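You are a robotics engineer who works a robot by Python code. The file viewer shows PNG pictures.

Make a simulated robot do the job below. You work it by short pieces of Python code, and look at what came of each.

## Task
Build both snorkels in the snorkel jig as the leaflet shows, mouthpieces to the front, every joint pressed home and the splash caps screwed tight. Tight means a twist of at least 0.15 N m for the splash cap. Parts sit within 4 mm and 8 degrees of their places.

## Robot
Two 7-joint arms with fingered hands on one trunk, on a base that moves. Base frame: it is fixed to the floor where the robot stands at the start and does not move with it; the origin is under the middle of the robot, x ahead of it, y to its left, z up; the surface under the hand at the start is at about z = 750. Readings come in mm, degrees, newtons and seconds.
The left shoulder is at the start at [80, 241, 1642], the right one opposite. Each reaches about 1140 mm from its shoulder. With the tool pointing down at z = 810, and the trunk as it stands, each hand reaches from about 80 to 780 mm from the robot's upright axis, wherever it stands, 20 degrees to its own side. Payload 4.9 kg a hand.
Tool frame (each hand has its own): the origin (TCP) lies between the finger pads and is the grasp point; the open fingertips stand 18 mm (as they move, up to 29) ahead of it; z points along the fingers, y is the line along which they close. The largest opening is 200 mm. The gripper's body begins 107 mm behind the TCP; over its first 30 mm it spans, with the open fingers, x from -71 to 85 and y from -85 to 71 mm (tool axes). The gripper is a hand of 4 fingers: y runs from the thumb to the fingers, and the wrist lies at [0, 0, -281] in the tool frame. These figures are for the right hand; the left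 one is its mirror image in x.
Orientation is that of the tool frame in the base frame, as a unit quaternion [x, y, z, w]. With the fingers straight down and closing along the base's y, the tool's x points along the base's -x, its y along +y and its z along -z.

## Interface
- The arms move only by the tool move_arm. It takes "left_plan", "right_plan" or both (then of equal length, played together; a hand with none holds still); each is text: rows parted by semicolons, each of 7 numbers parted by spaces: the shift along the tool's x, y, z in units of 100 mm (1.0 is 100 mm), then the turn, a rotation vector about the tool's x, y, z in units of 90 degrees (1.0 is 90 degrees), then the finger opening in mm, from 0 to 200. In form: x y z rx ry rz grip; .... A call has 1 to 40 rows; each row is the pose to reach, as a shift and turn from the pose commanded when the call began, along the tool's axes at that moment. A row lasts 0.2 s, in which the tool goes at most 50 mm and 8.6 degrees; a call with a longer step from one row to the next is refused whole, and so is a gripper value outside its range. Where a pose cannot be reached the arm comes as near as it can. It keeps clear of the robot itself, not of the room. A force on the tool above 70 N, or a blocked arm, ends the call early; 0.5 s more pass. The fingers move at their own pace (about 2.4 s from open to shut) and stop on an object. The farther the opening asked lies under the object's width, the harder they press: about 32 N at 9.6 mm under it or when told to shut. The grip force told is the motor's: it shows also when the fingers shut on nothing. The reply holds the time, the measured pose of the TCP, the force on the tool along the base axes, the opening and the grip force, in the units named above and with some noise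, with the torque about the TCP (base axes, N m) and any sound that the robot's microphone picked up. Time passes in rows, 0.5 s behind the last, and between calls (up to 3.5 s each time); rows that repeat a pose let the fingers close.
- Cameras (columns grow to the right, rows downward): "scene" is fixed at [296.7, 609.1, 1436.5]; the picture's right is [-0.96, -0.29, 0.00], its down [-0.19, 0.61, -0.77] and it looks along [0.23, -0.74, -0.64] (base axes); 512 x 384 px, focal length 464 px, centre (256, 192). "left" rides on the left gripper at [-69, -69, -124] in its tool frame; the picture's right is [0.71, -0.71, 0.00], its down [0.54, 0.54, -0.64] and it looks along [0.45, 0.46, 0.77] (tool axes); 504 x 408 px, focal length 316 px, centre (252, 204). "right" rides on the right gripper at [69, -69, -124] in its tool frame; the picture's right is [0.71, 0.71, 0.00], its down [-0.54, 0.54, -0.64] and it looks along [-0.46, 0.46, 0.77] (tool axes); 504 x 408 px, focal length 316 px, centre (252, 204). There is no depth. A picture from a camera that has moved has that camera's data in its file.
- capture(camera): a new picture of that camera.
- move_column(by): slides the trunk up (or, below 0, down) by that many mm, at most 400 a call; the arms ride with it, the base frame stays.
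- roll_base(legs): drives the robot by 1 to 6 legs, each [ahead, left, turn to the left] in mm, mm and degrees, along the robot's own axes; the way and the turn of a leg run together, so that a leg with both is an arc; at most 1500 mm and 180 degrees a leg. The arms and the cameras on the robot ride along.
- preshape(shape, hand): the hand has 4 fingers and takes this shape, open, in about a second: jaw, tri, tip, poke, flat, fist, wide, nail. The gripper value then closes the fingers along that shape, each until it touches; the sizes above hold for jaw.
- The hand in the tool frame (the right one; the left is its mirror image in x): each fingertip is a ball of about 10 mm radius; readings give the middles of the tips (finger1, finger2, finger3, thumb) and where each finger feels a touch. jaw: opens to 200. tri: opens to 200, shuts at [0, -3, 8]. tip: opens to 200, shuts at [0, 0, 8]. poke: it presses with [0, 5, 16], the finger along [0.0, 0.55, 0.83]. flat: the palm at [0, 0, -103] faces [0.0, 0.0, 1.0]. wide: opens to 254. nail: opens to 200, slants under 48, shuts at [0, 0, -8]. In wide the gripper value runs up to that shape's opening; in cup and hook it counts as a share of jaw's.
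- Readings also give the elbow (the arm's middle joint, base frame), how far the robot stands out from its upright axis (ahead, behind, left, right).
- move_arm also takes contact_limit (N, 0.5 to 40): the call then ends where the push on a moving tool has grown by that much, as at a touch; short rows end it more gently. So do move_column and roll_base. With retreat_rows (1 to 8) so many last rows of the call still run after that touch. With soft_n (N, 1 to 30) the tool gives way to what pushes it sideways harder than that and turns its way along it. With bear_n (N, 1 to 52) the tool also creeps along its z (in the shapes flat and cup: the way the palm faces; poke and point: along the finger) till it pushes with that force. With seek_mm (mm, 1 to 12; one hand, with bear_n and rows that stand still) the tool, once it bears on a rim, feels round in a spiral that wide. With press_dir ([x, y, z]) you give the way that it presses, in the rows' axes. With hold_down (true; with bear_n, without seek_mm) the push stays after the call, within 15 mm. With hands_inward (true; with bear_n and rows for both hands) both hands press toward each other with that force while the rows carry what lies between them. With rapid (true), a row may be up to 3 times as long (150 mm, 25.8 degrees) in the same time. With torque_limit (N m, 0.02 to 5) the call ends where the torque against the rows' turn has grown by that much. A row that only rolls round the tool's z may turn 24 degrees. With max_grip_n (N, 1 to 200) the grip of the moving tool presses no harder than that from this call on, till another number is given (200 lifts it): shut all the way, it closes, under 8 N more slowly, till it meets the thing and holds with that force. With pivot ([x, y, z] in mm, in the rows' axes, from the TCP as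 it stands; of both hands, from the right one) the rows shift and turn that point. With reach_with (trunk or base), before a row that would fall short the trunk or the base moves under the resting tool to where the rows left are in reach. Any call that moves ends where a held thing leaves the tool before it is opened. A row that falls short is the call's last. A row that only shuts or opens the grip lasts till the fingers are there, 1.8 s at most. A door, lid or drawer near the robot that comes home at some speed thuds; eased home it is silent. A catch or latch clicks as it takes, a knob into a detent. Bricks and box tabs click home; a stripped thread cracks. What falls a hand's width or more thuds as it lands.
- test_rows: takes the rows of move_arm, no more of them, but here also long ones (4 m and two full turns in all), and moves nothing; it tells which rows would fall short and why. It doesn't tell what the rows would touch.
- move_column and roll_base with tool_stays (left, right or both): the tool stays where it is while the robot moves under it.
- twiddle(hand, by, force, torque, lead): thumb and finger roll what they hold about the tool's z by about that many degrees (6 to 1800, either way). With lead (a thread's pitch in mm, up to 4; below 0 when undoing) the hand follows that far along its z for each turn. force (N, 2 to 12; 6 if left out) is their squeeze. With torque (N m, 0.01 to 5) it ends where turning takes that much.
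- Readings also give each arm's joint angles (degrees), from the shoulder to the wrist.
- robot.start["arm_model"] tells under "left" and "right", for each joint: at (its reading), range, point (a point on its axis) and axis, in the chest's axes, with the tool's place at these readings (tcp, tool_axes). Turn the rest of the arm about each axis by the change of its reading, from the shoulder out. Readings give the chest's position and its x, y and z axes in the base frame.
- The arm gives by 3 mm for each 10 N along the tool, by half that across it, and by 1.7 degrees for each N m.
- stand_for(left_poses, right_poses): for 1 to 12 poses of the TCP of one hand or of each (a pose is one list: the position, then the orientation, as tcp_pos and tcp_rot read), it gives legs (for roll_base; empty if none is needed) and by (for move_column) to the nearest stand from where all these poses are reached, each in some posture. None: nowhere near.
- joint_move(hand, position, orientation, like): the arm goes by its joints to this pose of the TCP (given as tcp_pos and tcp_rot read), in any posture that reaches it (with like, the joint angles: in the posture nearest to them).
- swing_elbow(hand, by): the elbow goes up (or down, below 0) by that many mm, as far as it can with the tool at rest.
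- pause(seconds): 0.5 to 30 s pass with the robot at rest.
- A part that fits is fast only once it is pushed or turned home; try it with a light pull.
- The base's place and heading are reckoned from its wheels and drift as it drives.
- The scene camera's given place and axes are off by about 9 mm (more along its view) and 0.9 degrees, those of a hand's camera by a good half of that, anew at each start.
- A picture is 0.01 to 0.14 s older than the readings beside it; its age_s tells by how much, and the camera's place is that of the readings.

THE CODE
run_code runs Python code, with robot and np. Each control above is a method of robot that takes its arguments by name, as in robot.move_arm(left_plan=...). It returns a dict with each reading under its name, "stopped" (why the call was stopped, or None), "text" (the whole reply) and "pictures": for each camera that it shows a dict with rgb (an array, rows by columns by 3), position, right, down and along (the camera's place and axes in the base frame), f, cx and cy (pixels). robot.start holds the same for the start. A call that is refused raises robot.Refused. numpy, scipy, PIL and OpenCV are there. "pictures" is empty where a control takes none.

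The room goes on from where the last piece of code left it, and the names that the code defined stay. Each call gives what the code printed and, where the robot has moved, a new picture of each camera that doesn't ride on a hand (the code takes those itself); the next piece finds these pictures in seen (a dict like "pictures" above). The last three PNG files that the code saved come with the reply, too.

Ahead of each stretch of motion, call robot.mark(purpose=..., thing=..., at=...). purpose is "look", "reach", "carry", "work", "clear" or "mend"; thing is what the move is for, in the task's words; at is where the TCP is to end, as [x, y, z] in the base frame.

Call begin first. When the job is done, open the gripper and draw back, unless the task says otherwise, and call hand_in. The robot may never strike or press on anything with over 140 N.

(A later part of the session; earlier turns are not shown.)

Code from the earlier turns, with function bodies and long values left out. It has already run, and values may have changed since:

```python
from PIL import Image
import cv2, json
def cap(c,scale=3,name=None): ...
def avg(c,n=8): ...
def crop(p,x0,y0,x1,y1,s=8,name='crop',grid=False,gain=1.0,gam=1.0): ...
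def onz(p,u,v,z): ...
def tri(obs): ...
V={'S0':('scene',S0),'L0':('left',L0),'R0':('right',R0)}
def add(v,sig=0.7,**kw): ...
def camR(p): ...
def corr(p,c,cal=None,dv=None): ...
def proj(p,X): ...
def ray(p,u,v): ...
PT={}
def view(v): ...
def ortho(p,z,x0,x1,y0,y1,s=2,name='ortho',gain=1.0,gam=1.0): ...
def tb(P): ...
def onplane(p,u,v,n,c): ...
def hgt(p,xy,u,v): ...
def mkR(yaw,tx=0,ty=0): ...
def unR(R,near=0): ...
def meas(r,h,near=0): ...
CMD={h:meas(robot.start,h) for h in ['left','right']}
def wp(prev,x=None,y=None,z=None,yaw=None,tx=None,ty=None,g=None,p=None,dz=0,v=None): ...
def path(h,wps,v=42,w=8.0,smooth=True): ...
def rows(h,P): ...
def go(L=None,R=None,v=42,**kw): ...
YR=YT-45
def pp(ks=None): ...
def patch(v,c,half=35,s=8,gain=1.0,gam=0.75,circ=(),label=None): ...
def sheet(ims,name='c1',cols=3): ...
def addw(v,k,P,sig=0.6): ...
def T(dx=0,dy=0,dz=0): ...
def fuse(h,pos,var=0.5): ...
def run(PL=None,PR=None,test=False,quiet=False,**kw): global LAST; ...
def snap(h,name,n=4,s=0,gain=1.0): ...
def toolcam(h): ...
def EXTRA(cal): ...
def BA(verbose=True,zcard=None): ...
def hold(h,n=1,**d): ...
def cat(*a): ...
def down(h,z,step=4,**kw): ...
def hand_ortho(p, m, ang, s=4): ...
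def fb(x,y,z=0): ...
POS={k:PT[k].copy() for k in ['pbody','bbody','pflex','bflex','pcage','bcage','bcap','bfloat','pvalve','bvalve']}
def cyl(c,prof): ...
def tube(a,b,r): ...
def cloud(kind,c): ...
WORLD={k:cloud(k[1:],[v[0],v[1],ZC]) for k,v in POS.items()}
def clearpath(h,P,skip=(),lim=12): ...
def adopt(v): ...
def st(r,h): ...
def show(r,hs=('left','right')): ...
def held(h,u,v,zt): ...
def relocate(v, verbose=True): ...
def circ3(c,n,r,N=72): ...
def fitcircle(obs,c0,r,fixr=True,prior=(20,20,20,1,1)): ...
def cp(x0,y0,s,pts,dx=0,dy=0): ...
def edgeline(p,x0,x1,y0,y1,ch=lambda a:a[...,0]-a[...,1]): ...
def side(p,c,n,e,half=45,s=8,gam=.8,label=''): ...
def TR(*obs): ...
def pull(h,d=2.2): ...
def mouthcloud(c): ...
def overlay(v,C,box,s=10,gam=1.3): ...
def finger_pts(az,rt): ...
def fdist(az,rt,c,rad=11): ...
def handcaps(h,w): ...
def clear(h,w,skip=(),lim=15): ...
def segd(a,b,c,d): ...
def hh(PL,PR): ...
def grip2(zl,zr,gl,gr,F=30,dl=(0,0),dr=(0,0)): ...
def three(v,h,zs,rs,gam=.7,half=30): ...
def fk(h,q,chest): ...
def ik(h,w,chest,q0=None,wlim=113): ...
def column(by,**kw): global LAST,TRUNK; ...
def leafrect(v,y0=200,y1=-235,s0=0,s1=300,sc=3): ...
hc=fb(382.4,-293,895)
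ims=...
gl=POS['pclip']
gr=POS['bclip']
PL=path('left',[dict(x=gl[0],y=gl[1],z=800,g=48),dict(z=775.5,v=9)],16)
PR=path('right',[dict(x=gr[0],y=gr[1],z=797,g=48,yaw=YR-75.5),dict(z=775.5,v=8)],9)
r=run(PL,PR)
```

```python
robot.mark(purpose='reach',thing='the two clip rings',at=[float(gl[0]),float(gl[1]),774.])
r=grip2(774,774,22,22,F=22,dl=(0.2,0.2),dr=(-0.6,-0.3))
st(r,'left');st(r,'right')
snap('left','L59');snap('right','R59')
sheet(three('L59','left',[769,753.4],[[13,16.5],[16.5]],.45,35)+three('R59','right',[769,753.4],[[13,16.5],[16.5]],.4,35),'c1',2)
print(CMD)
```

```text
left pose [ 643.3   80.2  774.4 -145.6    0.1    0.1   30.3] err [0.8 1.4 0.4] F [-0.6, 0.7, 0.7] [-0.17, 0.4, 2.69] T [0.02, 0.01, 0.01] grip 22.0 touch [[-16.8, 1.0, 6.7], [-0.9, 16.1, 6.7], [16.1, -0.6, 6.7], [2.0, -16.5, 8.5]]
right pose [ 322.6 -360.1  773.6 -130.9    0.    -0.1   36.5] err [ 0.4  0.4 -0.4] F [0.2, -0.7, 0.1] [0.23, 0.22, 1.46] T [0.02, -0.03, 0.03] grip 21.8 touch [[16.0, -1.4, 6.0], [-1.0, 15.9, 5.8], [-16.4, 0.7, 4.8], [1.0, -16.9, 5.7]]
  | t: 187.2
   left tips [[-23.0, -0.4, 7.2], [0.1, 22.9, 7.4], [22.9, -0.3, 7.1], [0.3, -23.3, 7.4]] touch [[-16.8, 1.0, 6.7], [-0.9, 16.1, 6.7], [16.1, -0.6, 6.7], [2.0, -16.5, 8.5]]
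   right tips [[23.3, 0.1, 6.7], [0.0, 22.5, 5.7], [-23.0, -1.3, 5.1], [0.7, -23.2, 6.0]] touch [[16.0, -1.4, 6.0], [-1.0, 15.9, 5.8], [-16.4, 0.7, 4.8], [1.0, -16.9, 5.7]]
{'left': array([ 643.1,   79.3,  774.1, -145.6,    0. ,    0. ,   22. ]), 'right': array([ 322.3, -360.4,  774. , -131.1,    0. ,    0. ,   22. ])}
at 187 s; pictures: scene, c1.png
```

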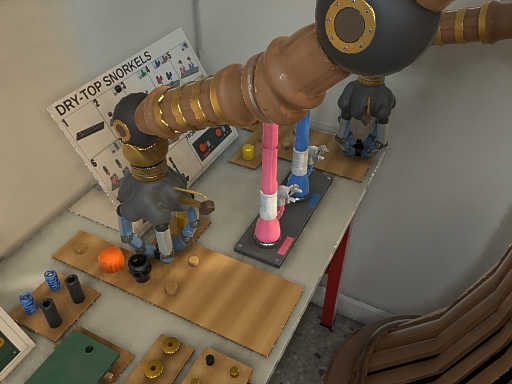

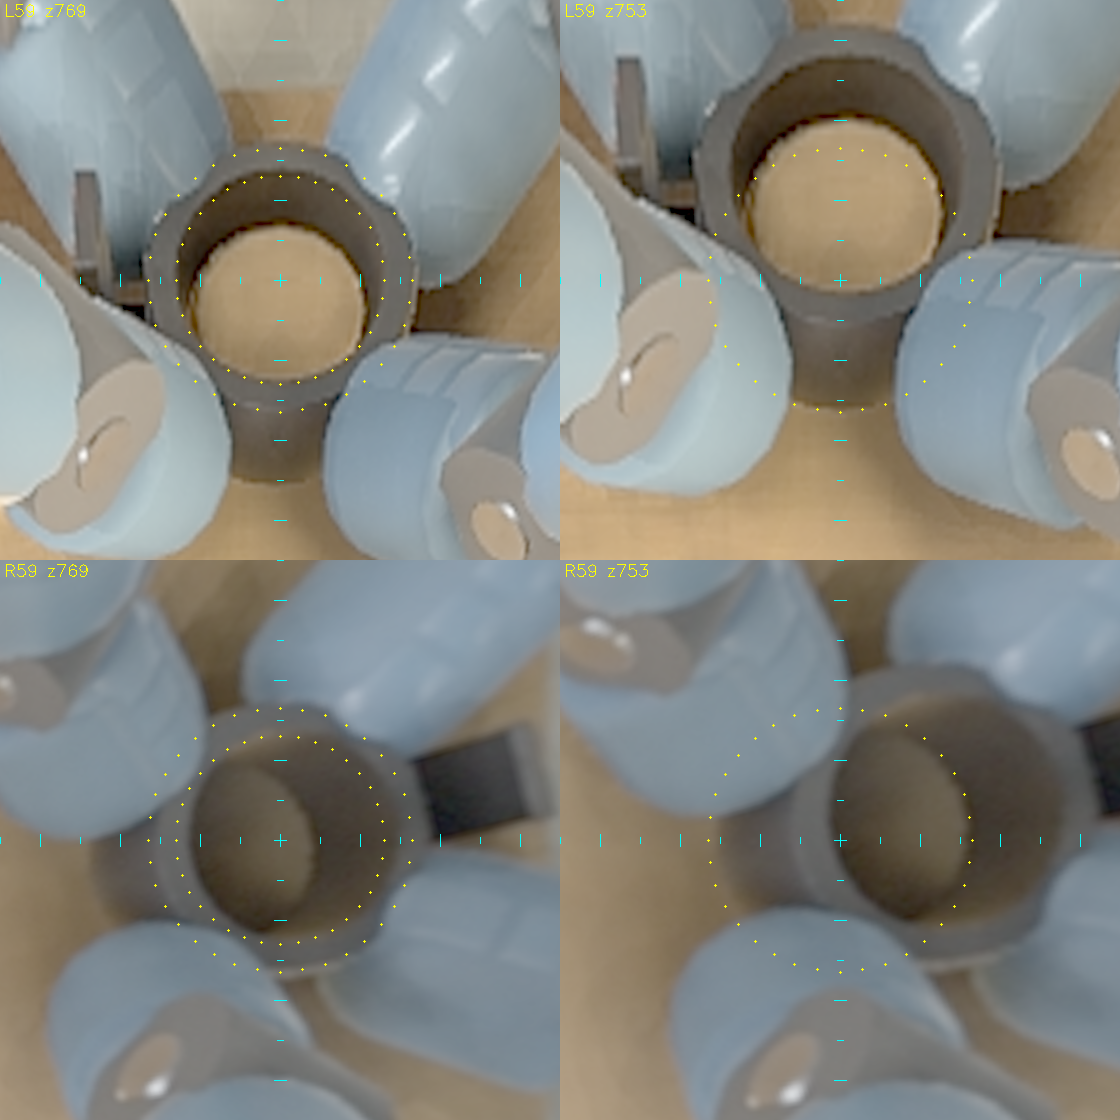

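```python
del WORLD['pclip'],WORLD['bclip']
robot.mark(purpose='carry',thing='lift both clip rings',at=[643.,79.,859.])
r=column(85)
snap('left','L60');snap('right','R60')
tL=PT['pring']
PL=path('left',[dict(p=fb(590,180,960)),dict(p=fb(520,130,1095)),dict(x=tL[0],y=tL[1],z=1104,v=25)],40)
PR=path('right',[dict(p=fb(405,-262,990),yaw=YR+5),dict(p=fb(440,-228,1105),yaw=YR+90)],40,w=8.2)
print(len(PL),len(PR),hh(PL,PR),clearpath('left',PL,lim=25),clearpath('right',PR,lim=25))
run(PL,PR,test=True)
zl=CMD['left'][2];zr=CMD['right'][2]
sheet(three('L60','left',[zl-5,zl+6],[[13,16.5],[16.5]],.45,35)+three('R60','right',[zr-5,zr+6],[[13,16.5],[16.5]],.4,35),'c1',2)
```

```text
left pose [ 644.1   79.3  858.6 -145.6    0.1    0.1   30.3] err [ 1.  -0.  -0.5] F [-0.1, -0.7, -0.3]  T [0.01, -0.04, 0.0] grip 21.9 touch [[-16.5, 1.9, 6.4], [-1.3, 16.2, 6.8], [16.3, -0.7, 7.4], [1.2, -16.6, 6.2]]
right pose [ 323.  -360.9  858.8 -130.9    0.    -0.1   36.5] err [ 0.7 -0.5 -0.2] F [-0.7, 0.0, 0.6]  T [-0.03, 0.0, 0.0] grip 22.4 touch [[15.4, -0.3, 6.6], [-1.2, 16.3, 5.3], [-16.1, 0.3, 4.7], [0.9, -16.8, 5.8]]
  | t: 188.8
chest [5.0, -1.6, 1751.3] TRUNK 110.0
13 23 173.7 {'pbar': 13.9} {'wall': 21.2}
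23 rows: every row is in reach
at 189 s; pictures: scene, c1.png
```

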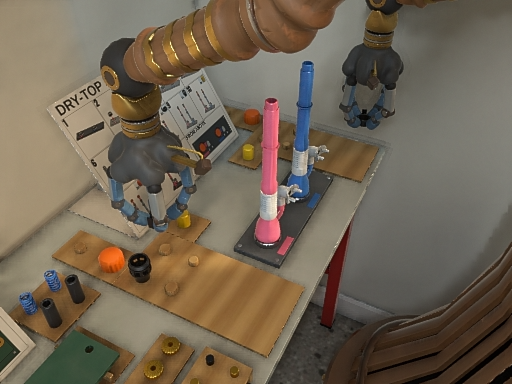

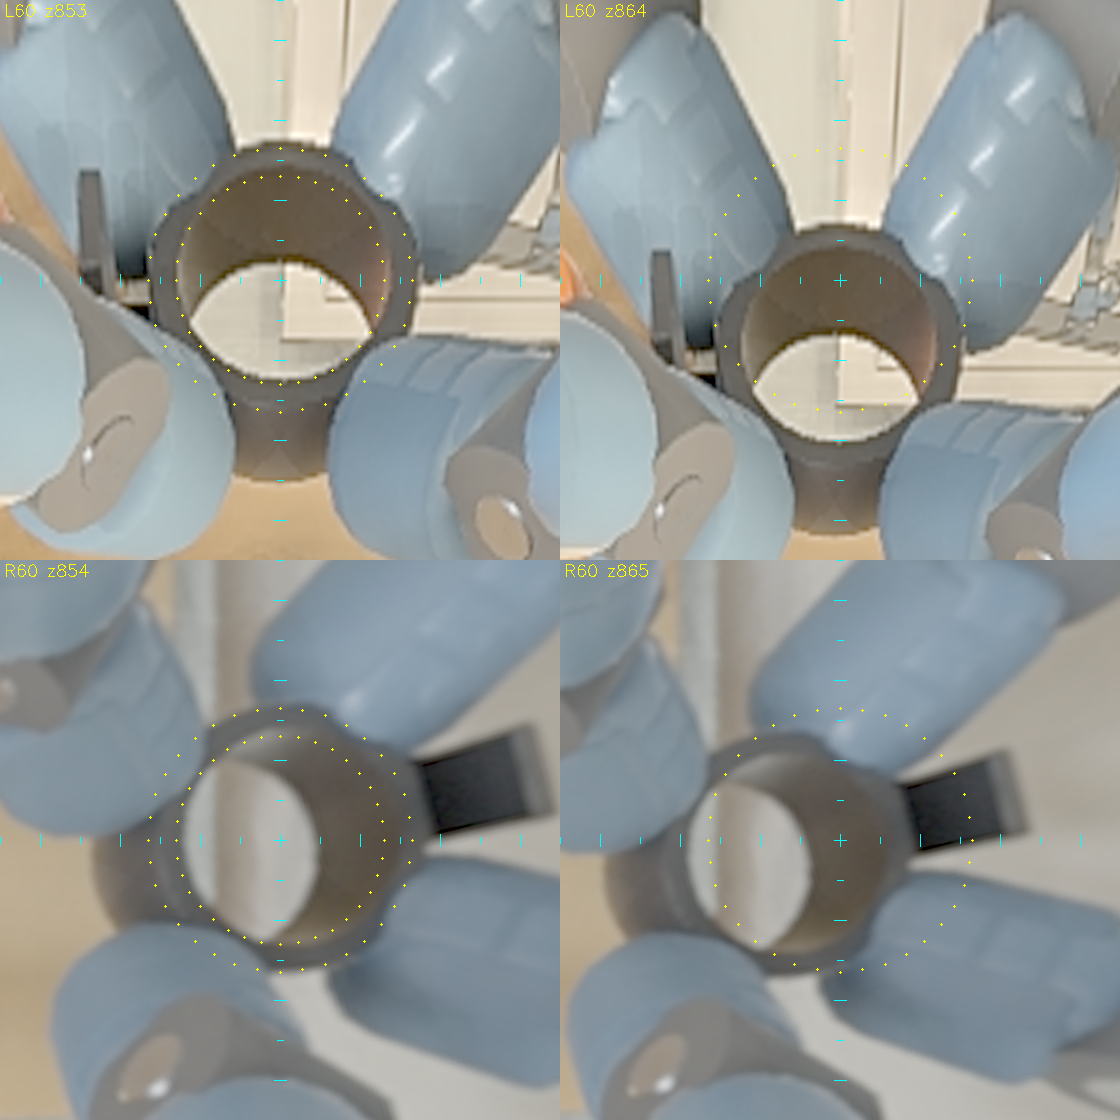

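```python
tL=PT['pring']+T(0,0.4)
PL=path('left',[dict(p=fb(590,180,960)),dict(p=fb(520,130,1097)),dict(x=tL[0],y=tL[1],z=1104,v=25)],40)
PR=path('right',[dict(p=fb(405,-262,990),yaw=YR-30),dict(p=fb(440,-228,1105),yaw=YR+15)],40,w=8.2)
print(len(PL),len(PR),hh(PL,PR),clearpath('left',PL,lim=25),clearpath('right',PR,lim=25))
robot.mark(purpose='carry',thing='clip ring to the top of the pink barrel',at=[float(tL[0]),float(tL[1]),1104.])
r=run(PL,PR); print(r['left_elbow'],r['right_elbow'])
snap('left','L61',s=2);snap('right','R61');snap('scene','S61',8)
c=CMD['left'][:3]; pr=PT['pring']; print(tb(c),tb(pr))
ims=[patch('L61',np.r_[pr[:2],1066.5],30,8,circ=[8.7,10.5],label='bar top'),
     patch('L61',np.r_[pr[:2],1052.5],30,8,circ=[12.5],label='shoulder'),
     patch('L61',np.r_[pr[:2],984],30,8,circ=[15.5],label='collar'),
     patch('L61',np.r_[pr[:2],c[2]-5.7],30,8,circ=[13,16.5],gam=.5,label='clip top'),
     patch('L61',np.r_[pr[:2],c[2]-21.3],30,8,circ=[13,16.5],gam=.5,label='clip bottom')]
sheet(ims,'c1',3)
p=view('S61'); o=crop(V['S61'][1],245,60,300,125,12,'c2',True,gam=.7)
for z in [1066.5,1052.5,c[2]-21.3]:
    uv=proj(p,np.r_[pr[:2],z]); cv2.circle(o,(int((uv[0]-245)*12),int((uv[1]-60)*12)),3,(0,255,0),-1)
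Image.fromarray(o).save('c2.png')
```

```text
13 14 172.1 {'pbar': 14.7} {'wall': 21.2}
left pose [ 459.1   -2.9 1106.1 -145.6    0.1    0.1   30.6] err [-0.4  0.9  2.1] F [0.2, 0.4, -0.9]  T [-0.02, 0.0, -0.01] grip 21.9 touch [[-17.6, 0.9, 7.3], [-0.4, 16.4, 7.0], [15.9, -1.2, 7.4], [1.1, -16.4, 7.0]]
right pose [ 391.8 -305.3 1104.6  -40.4    0.1   -0.1   36.8] err [ 1.  -0.6 -0.4] F [0.5, -0.4, 0.4]  T [0.05, -0.01, 0.04] grip 22.0 touch [[16.8, -0.9, 6.0], [-1.1, 16.3, 6.1], [-16.1, 1.4, 4.4], [0.5, -16.5, 6.0]]
  | t: 192.1
[112.9, 218.5, 1304.8] [-20.8, -275.9, 1313.1]
[ 452.6   81.7 1104.9] [452.5  79.9 772.2]
at 192 s; pictures: scene, L61.png, c1.png, c2.png
```

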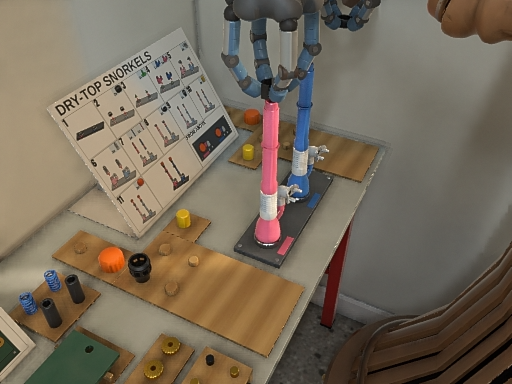

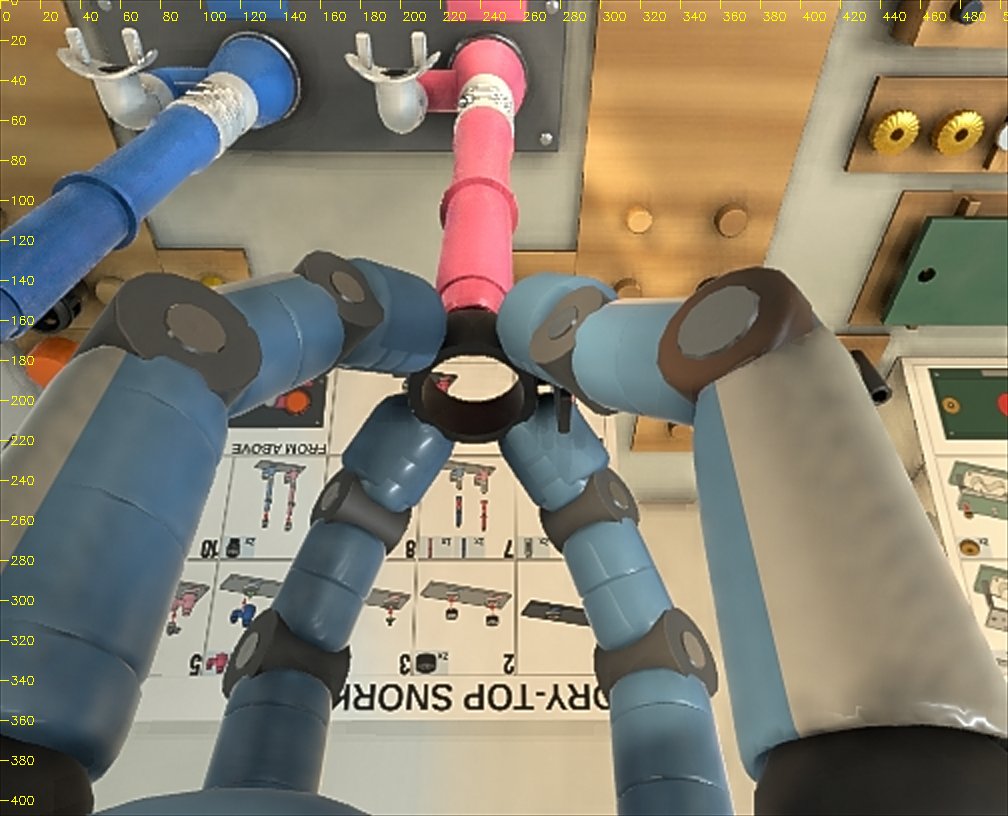

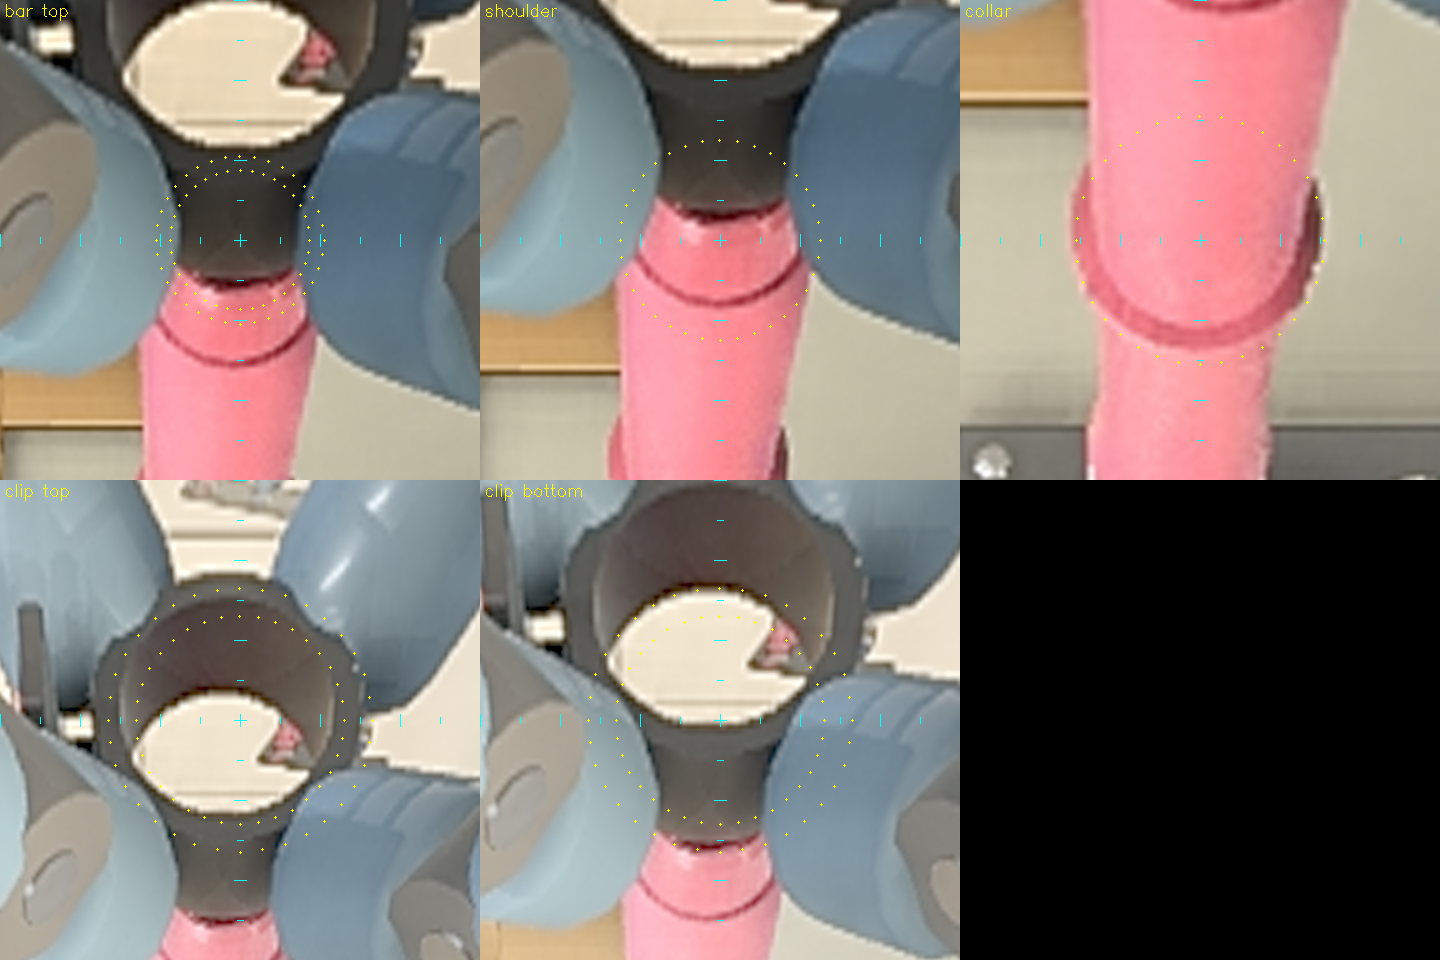

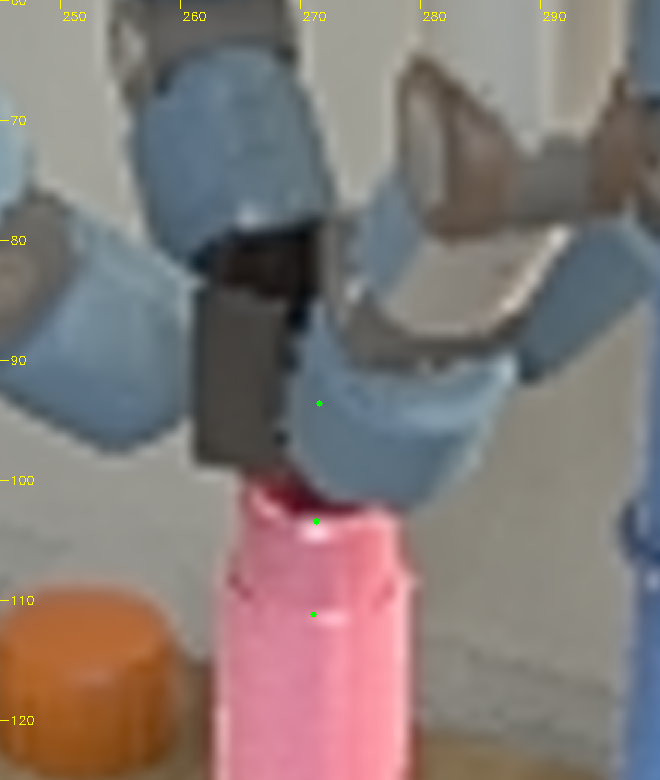

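```python
tgt=CMD['left'][:3]+T(-0.3,-0.8)
robot.mark(purpose='work',thing='slide the clip ring down to the pink collar',at=[float(tgt[0]),float(tgt[1]),1008.])
zs=list(np.arange(1100,1080,-5))+[1081,1077.5,1074]+list(np.arange(1069,1013,-5))+[1011,1008.5,1006,1003.5,1001,998.5]
P=np.array([wp(CMD['left'],x=tgt[0],y=tgt[1],z=z) for z in zs])
r=run(PL=P,contact_limit=9); print(r['stopped'],CMD['left'])
snap('left','L62',s=2)
```

```text
left pose [ 459.4   -6.  1009.  -145.6    0.     0.3   31.1] err [-0.  -2.8 10.5] F [-0.4, 0.3, 1.8]  T [0.03, 0.02, 0.02] grip 21.6 touch [[-17.1, 1.2, 6.8], [-0.7, 16.4, 7.3], [16.0, -0.6, 6.9], [1.2, -17.4, 7.1]]
  | t: 197.4 | stopped in row 24 (left hand): the force on the tool changed by as much as was asked; the commanded pose now lies on the row's line, as far along as the tool got
stopped in row 24 (left hand): the force on the tool changed by as much as was asked; the commanded pose now lies on the row's line, as far along as the tool got [ 459.4   -6.  1008.9 -145.6    0.     0.    22. ]
at 197 s; pictures: scene, L62.png
```

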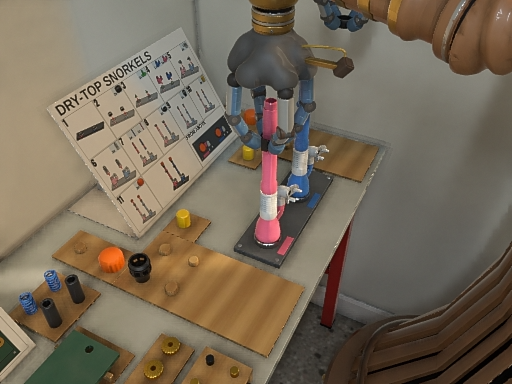

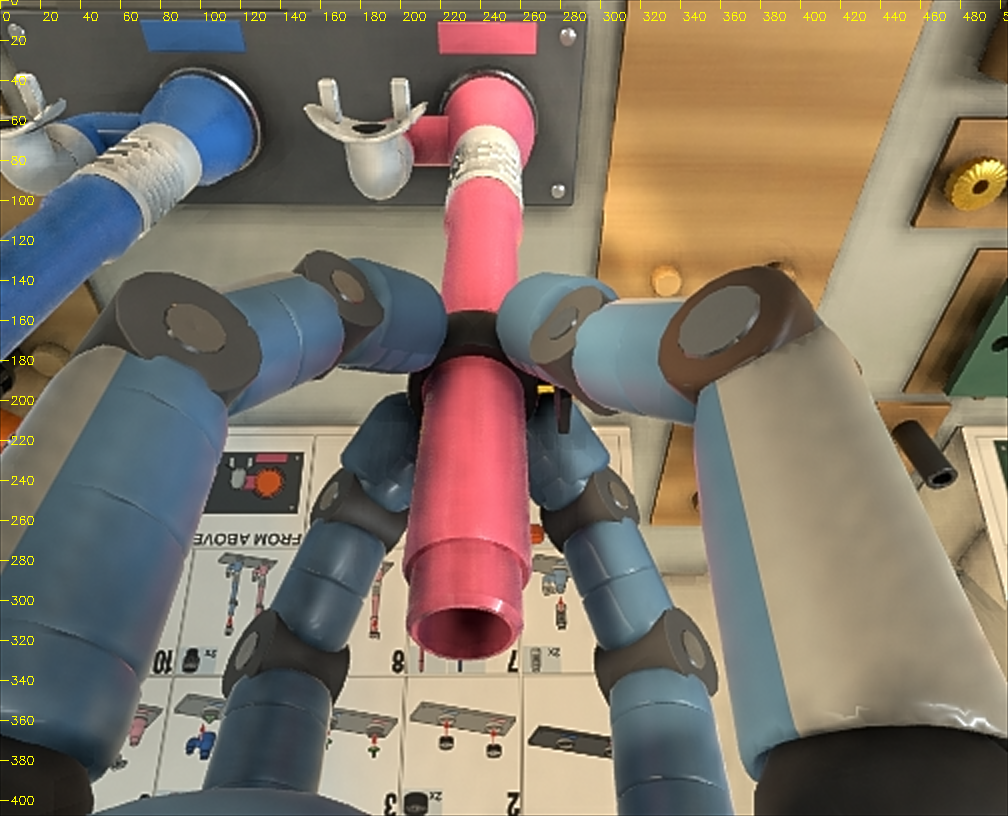

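```python
snap('scene','S62',10)
c=CMD['left'][:3]
o1=crop(V['S62'][1],250,120,290,170,12,'c2',True,gam=.6); o2=crop(V['S61'][1],250,120,290,170,12,'c2',True,gam=.6)
p=view('S62')
sheet([o1,o2],'c2',2)
ims=[patch('L62',np.r_[c[:2],1070.7],30,8,circ=[8.7,10.5],label='bar top'),
     patch('L62',np.r_[c[:2],c[2]-4.3],30,8,circ=[13,16.5],gam=.5,label='clip top'),
     patch('L62',np.r_[c[:2],c[2]-20],30,8,circ=[13,16.5],gam=.5,label='clip bottom')]
sheet(ims,'c1',3)
print(hgt(view('S61'),PT['pring'][:2],269.8,144))
```

```text
(np.float64(989.75), np.float64(0.3626999428352653))
at 197 s; pictures: c2.png, c1.png
```

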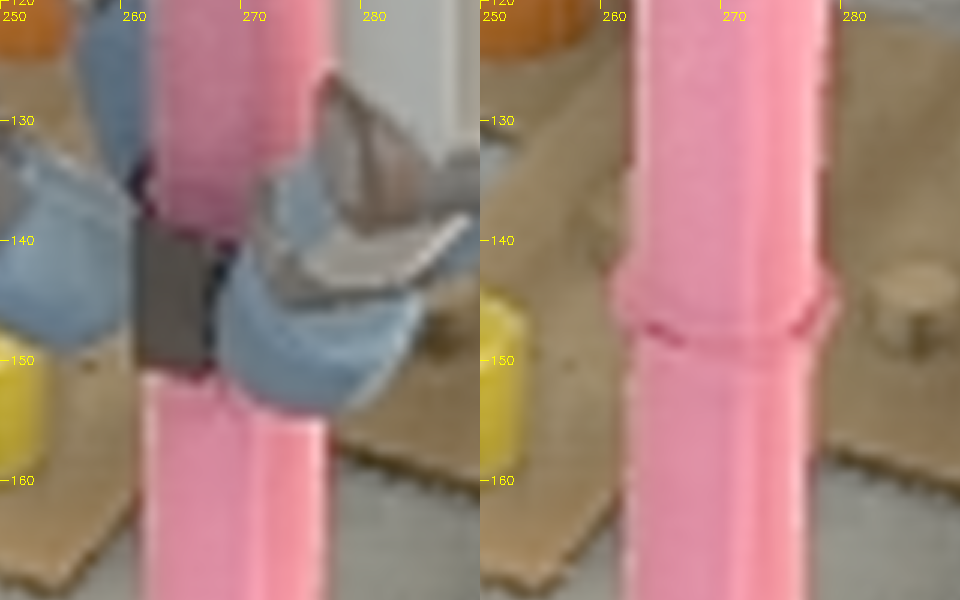

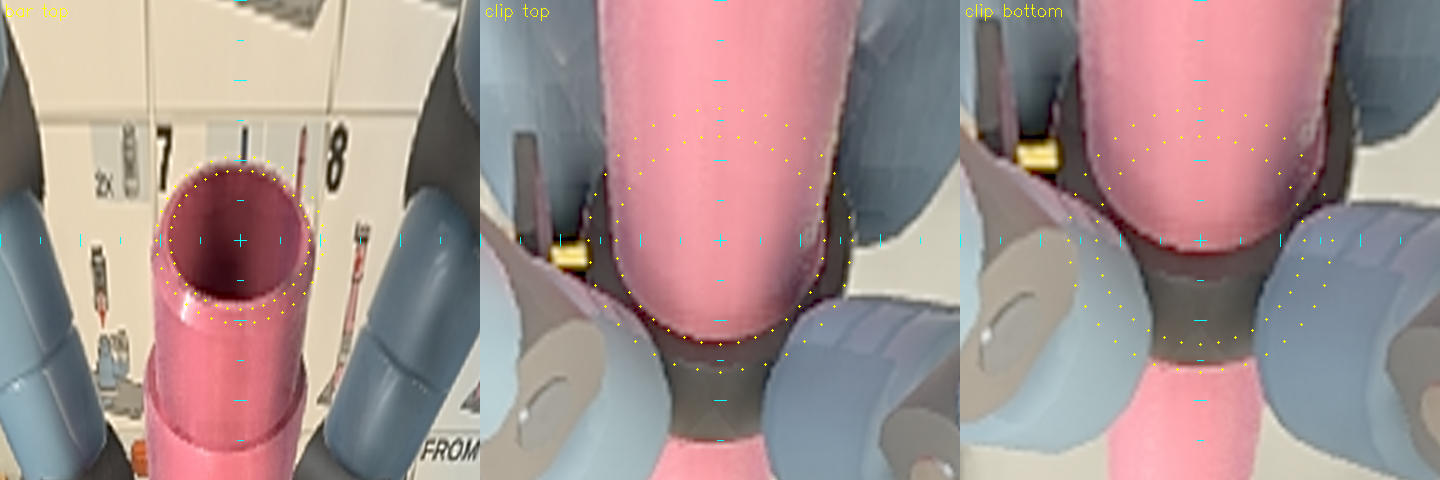

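```python
robot.mark(purpose='work',thing='press the clip ring home on the pink collar',at=[459.4,-5.,1008.])
z0=CMD['left'][2]
P=np.array([wp(CMD['left'],z=z0-d) for d in [2.5,4.5,6.5,6.5]])
r=run(PL=P); print(r['stopped'],CMD['left'])
```

```text
left pose [ 458.7   -4.3 1007.7 -145.6    0.     0.    30.9] err [-0.7  1.   6.1] F [-0.7, 0.0, 16.3]  T [0.02, 0.05, -0.01] grip 22.4 touch [[-17.4, 0.6, 7.4], [-0.1, 16.0, 6.9], [16.3, -0.7, 6.7], [1.3, -16.8, 7.3]]
  | t: 198.3
None [ 459.2   -4.9 1002.  -145.6    0.     0.    22. ]
at 198 s; pictures: scene
```

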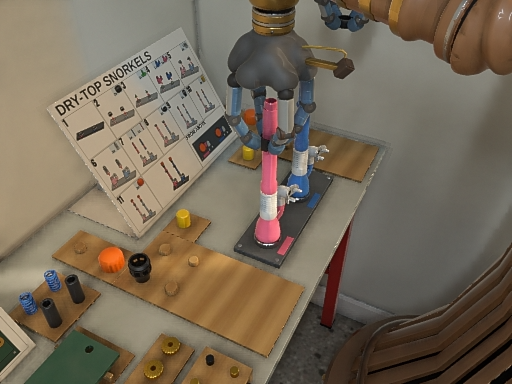

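```python
robot.mark(purpose='work',thing='light pull on the clip ring',at=[459.2,-4.9,1010.])
r=pull('left',8.3); print(CMD['left'])
```

```text
left pose [ 458.1   -3.8 1009.4 -145.6    0.1    0.1   30.8] err [-1.1  1.1 -0.9] F [-0.4, 0.1, -0.4] [-0.16, -0.17, 0.2] T [0.0, 0.0, 0.0] grip 22.0 touch [[-16.9, 1.4, 6.9], [-0.6, 16.0, 7.5], [16.3, -1.2, 6.3], [0.3, -17.2, 6.6]]
  | t: 199.2
[ 458.9   -4.6 1010.1 -145.6    0.     0.    22. ]
at 199 s; pictures: scene
```

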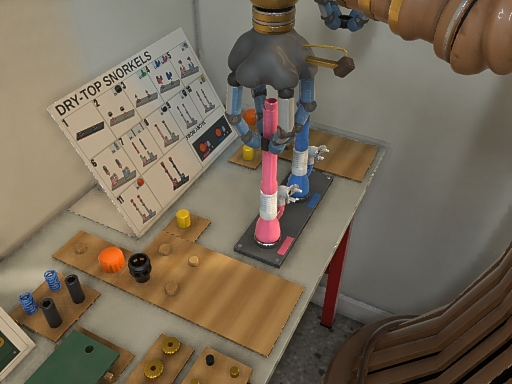

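```python
WORLD['pbar']=cloud('bar',np.r_[PT['pring'][:2],889.0]); WORLD['bbar']=cloud('bar',np.r_[PT['bring'][:2],889.0])
WORLD['pclip']=np.vstack([cloud('clip',np.r_[PT['pring'][:2],990]),tube(np.r_[(PT['pring']+T(0,23))[:2],990],np.r_[(PT['pring']+T(0,23))[:2],1015],4)])
robot.mark(purpose='clear',thing='clip ring on the pink barrel',at=[458.9,-4.6,1009.3])
r=run(PL=cat(hold('left',1,z=1009.3),hold('left',2,z=1009.3,g=52)),quiet=True); print(r['left_gripper_width'],r['left_force'])
tR=PT['bring']
PL=path('left',[dict(z=1106),dict(p=fb(520,150,1112)),dict(p=fb(616,266,910),g=56)],42)
PR=cat(hold('right',2),path('right',[dict(x=tR[0],y=tR[1],z=1106,yaw=YR+90)],26,w=7))
print(len(PL),len(PR),hh(PL,PR),clearpath('left',PL),clearpath('right',PR))
run(PL,PR,test=True)
robot.mark(purpose='carry',thing='clip ring to the top of the blue barrel; left hand on to the cage',at=[float(tR[0]),float(tR[1]),1106.])
r=run(PL,PR); print(r['left_elbow'],r['right_elbow'],r['right_joint angles'])
snap('left','L63');snap('right','R63',s=2);snap('scene','S63',10)
c=CMD['right'][:3]; pr=PT['bring']; print(tb(c),tb(pr))
ims=[patch('R63',np.r_[pr[:2],1071],30,8,circ=[8.7,10.5],gam=.6,label='bar top'),
     patch('R63',np.r_[pr[:2],1057],30,8,circ=[10.5,12.3],gam=.6,label='shoulder'),
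     patch('R63',np.r_[pr[:2],989.7],30,8,circ=[15.2],gam=.6,label='collar'),
     patch('R63',np.r_[pr[:2],c[2]-3.5],30,8,circ=[13,16.5],gam=.5,label='clip top'),
     patch('R63',np.r_[pr[:2],c[2]-19],30,8,circ=[13,16.5],gam=.5,label='clip bottom'),
     patch('R63',np.r_[PT['pring'][:2],1005],30,8,circ=[13,16.5],gam=.5,label='pink clip')]
sheet(ims,'c1',3)
o1=crop(V['S63'][1],250,120,290,170,12,'c2',True,gam=.6); o2=crop(V['S61'][1],250,120,290,170,12,'c2',True,gam=.6);o3=crop(V['S63'][1],285,35,325,85,12,'c2',True,gam=.6)
sheet([o1,o2,o3],'c2',3)
```

```text
code26:24: RuntimeWarning: invalid value encountered in divide
  d=(b-a)/np.linalg.norm(b-a); u=np.cross(d,[0,0,1.]); u/=np.linalg.norm(u); w=np.cross(d,u); t=np.linspace(0,2*np.pi,24,endpoint=False)
51.4 [0.3, -0.7, -0.1]
13 15 172.1 {'pbar': 5.5, 'pclip': 6.2} {}
15 rows: every row is in reach
left pose [ 653.7  149.1  909.3 -145.6    0.1    0.1   55. ] err [-0.6  0.3 -0.7] F [0.6, 0.9, -0.1]  T [0.04, 0.0, 0.02] grip 0.0 touch None
right pose [ 431.2 -150.7 1107.4   34.4    0.1    0.1   35.9] err [-0.2  0.6  1.4] F [0.0, 0.1, -0.2]  T [0.0, 0.03, -0.02] grip 21.7 touch [[16.1, -1.6, 5.4], [-0.5, 15.3, 5.8], [-16.4, 0.9, 6.3], [1.3, -17.2, 6.2]]
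  | t: 204.0
[272.7, 221.2, 1345.7] [41.5, -278.6, 1305.4] [-32.5, -11.8, 15.3, 118.7, 3.3, -107.2, -105.9]
[ 451.8  -69.5 1107.3] [451.8 -69.7 772.2]
at 204 s; pictures: scene, R63.png, c1.png, c2.png
```

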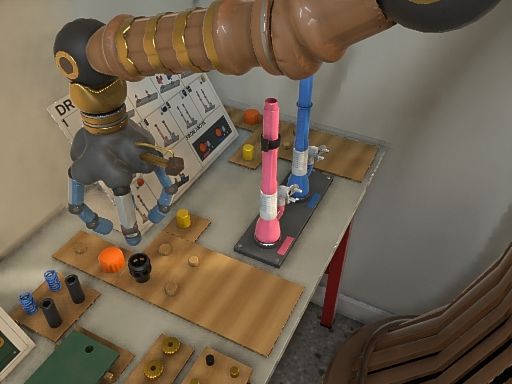

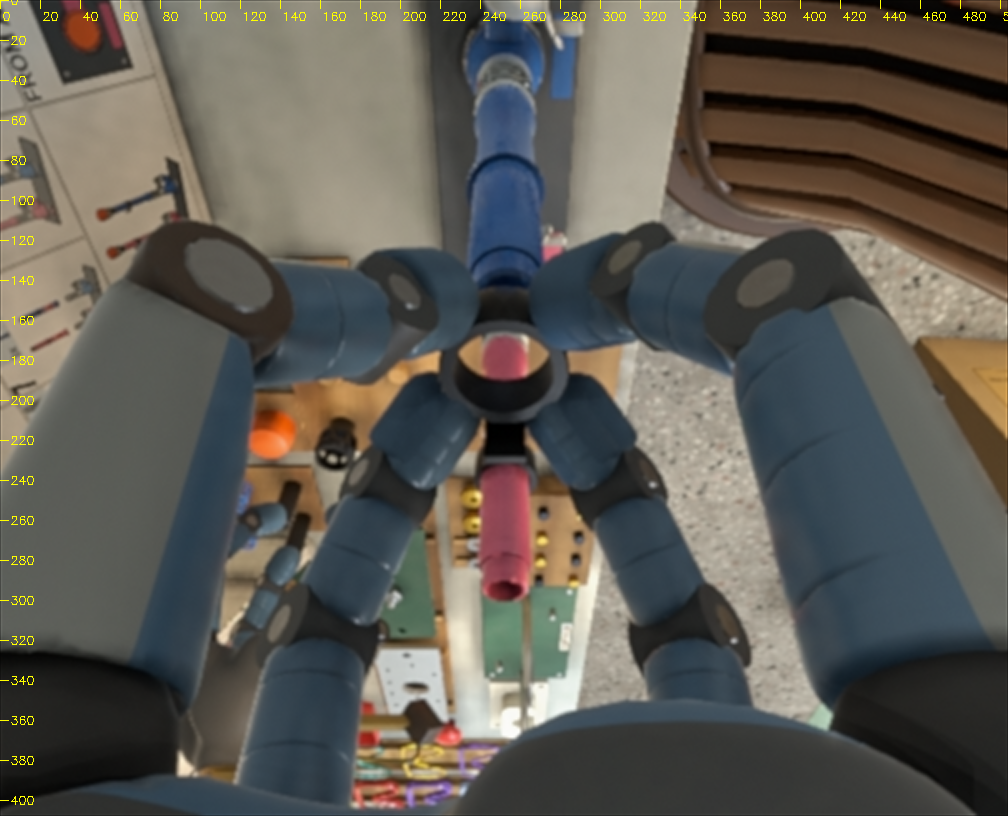

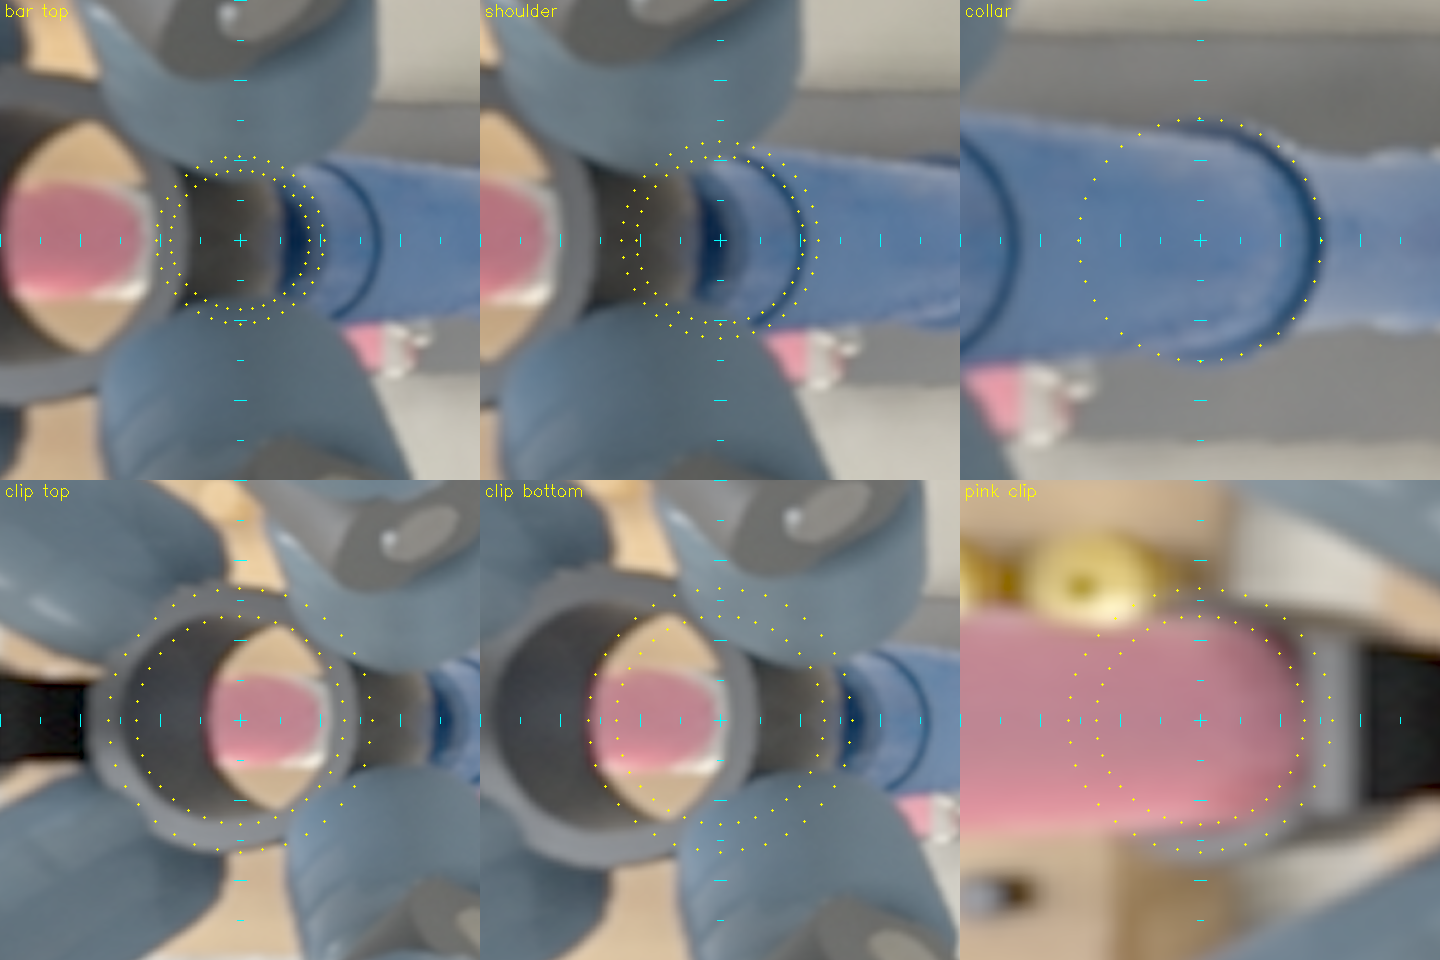

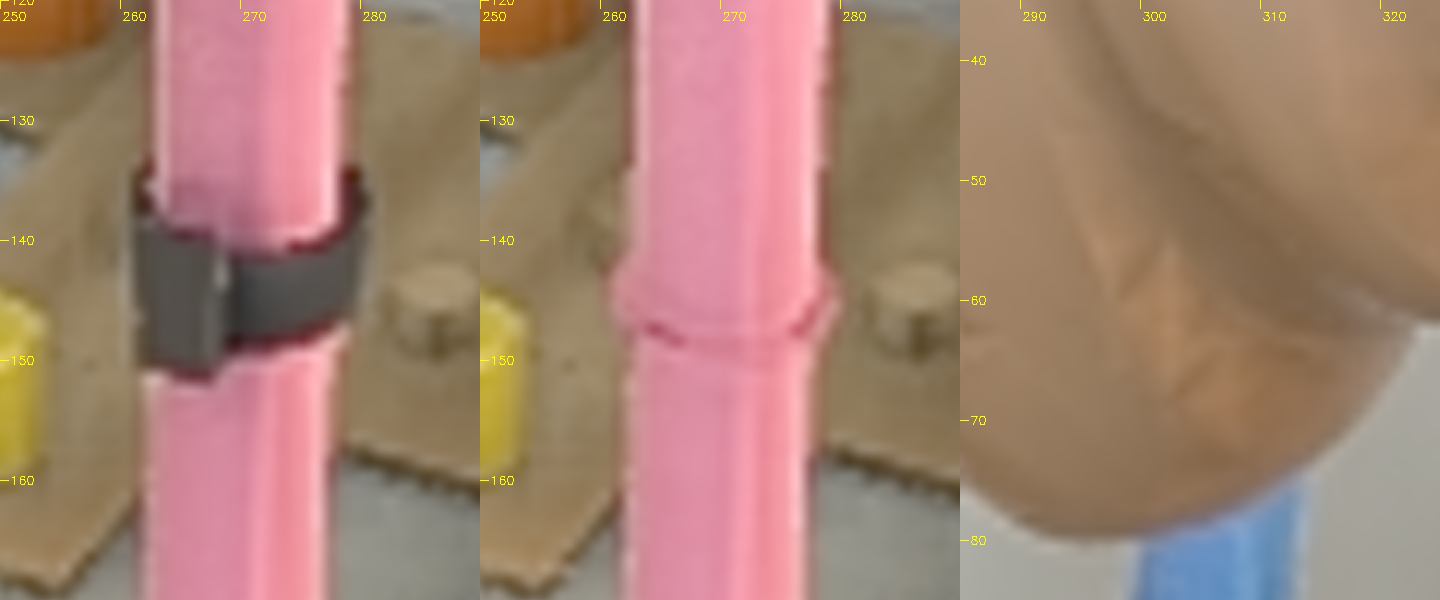

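```python
WORLD['pclip']=np.vstack([cloud('clip',np.r_[PT['pring'][:2],990]),cyl(np.r_[(PT['pring']+T(0,21))[:2],990],[(5,0),(5,26)])])
tgt=CMD['right'][:3]+T(-0.4,-0.6)
robot.mark(purpose='work',thing='slide the clip ring down to the blue collar',at=[float(tgt[0]),float(tgt[1]),1008.])
zs=list(np.arange(1102,1080,-5))+[1078,1074.5,1071]+list(np.arange(1066,1010,-5))+[1008.5,1006,1003.5,1001,998.5,996]
P=np.array([wp(CMD['right'],x=tgt[0],y=tgt[1],z=z) for z in zs])
print(clearpath('right',P,skip=['bbar'],lim=30))
r=run(PR=P,contact_limit=12); print(r['stopped'],CMD['right'])
snap('right','R64',s=2)
```

```text
{}
right pose [ 432.9 -151.6 1007.3   34.3    0.2   -0.2   35.4] err [ 1.9 -0.1 11.3] F [-0.1, -0.3, 1.7]  T [-0.05, 0.04, -0.03] grip 22.0 touch [[16.3, -0.9, 5.8], [-1.2, 16.4, 6.0], [-15.6, 0.9, 6.2], [0.7, -17.1, 6.2]]
  | t: 209.5 | stopped in row 25 (right hand): the force on the tool changed by as much as was asked; the commanded pose now lies on the row's line, as far along as the tool got
stopped in row 25 (right hand): the force on the tool changed by as much as was asked; the commanded pose now lies on the row's line, as far along as the tool got [ 432.9 -151.6 1007.2   34.5    0.     0.    22. ]
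at 210 s; pictures: scene, R64.png
```

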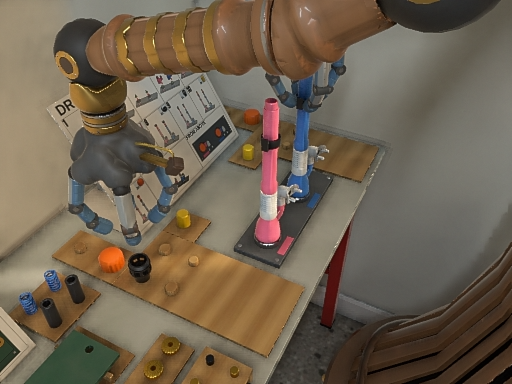

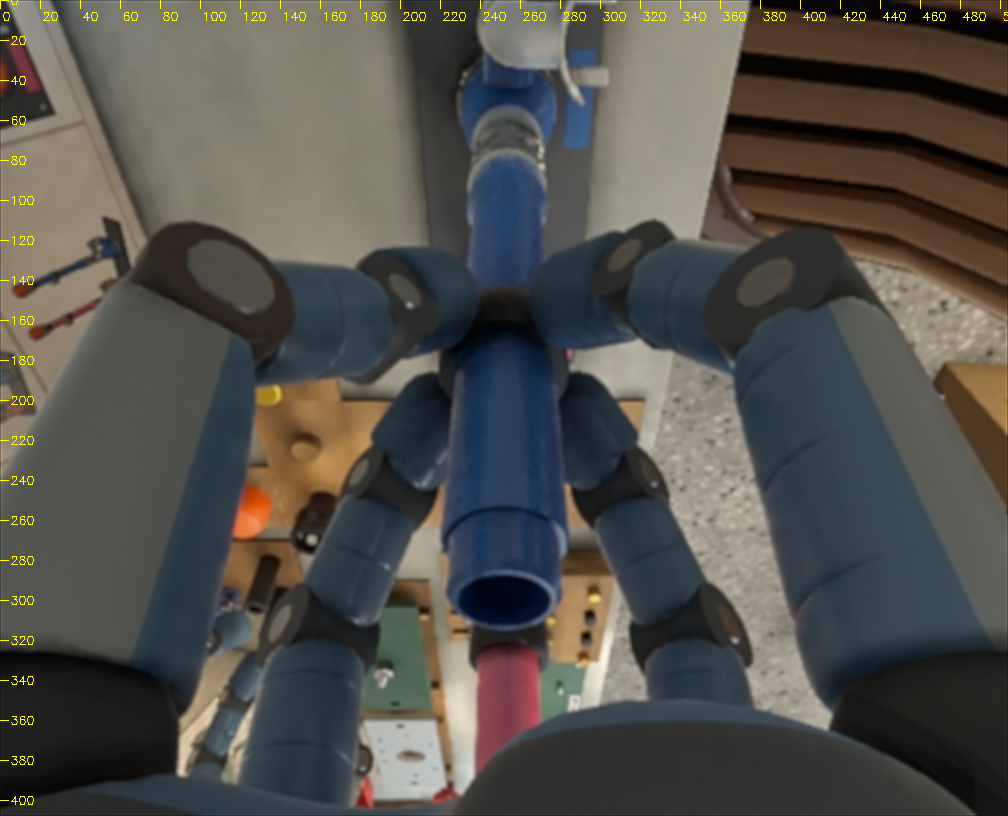

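```python
WORLD['bclip']=np.vstack([cloud('clip',np.r_[PT['bring'][:2],990]),cyl(np.r_[(PT['bring']+T(0,21))[:2],990],[(5,0),(5,26)])])
robot.mark(purpose='clear',thing='clip ring on the blue barrel',at=[432.9,-151.6,1007.6])
r=run(PR=cat(hold('right',1,z=1007.6),hold('right',2,z=1007.6,g=52)),quiet=True); print(r['right_gripper_width'],r['right_force'])
hc=fb(610,-271,910)
PR=path('right',[dict(z=1055),dict(z=1108,yaw=YR+80),dict(p=fb(520,-160,1110),yaw=YR+52),dict(p=hc,yaw=YR,g=56)],42)
print(len(PR),clearpath('right',PR,lim=25))
for z in [802]: print(z,clear('right',wp(PR[-1],z=z),lim=25),clear('left',wp(CMD['left'],p=fb(618,266.7,z)),lim=25))
run(PR=PR,test=True)
robot.mark(purpose='reach',thing='the two cages',at=[float(hc[0]),float(hc[1]),850.])
r=run(PR=PR); print(r['right_elbow'],r['right_joint angles'])
snap('right','R65a'); snap('left','L65a'); snap('scene','S65a',10)
r=column(-60); print(r['left_elbow'],r['right_elbow'])
snap('left','L65');snap('right','R65')
ims=[patch('L65a',fb(618.2,266.7,802),35,7,circ=[15,19],gam=.45),patch('L65',fb(618.2,266.7,802),35,7,circ=[15,19],gam=.45),patch('L65',fb(618.2,266.7,753.4),35,7,circ=[14],gam=.45,label='foot'),
     patch('R65a',fb(611.7,-271.1,802),35,7,circ=[15,19],gam=.4),patch('R65',fb(611.7,-271.1,802),35,7,circ=[15,19],gam=.4),patch('R65',fb(611.7,-271.1,753.4),35,7,circ=[14],gam=.4,label='foot')]
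sheet(ims,'c1',3)
o1=crop(V['S65a'][1],250,120,290,170,12,'c2',True,gam=.6); o2=crop(V['S65a'][1],285,80,325,130,12,'c2',True,gam=.6);o3=crop(V['S65a'][1],120,240,160,290,12,'c2',True,gam=.5)
sheet([o1,o2,o3],'c2',3); print(tb(CMD['left'][:3]),tb(CMD['right'][:3]))
```

```text
51.8 [0.7, -0.1, 0.5]
15 {'bbar': 7.1, 'bclip': 5.8}
802 {'bcage': 5.3, 'bcap': 18.6, 'peg1': 22.1, 'peg2': 22.1} {'pcage': 6.4, 'pcap': 17.1}
15 rows: every row is in reach
right pose [ 547.4 -377.6  908.3  -55.8    0.5   -0.1   55.2] err [-2.7  0.5 -1.7] F [-0.2, -0.4, 0.5]  T [-0.06, -0.03, 0.01] grip 0.1 touch None
  | t: 214.6
[166.4, -249.8, 1309.6] [-9.3, 6.4, 29.6, 73.6, -2.8, -78.9, -53.9]
left pose [ 651.9  149.4  849.8 -145.6    0.1    0.1   55. ] err [-1.2  0.1  0.8] F [0.5, 0.8, 0.5]  T [-0.03, 0.02, 0.0] grip 0.0 touch None
right pose [ 546.5 -377.1  849.1  -55.5    0.3   -0.    55.2] err [-0.5  0.7  0.4] F [0.7, 0.1, 0.5]  T [-0.02, -0.04, 0.03] grip 0.2 touch None
  | t: 215.9
chest [5.3, -1.2, 1694.6] TRUNK 50.0
[271.6, 219.3, 1292.1] [169.4, -247.6, 1253.8]
[613.9 266.7 849. ] [ 606.7 -270.9  848.9]
at 216 s; pictures: scene, c1.png, c2.png
```

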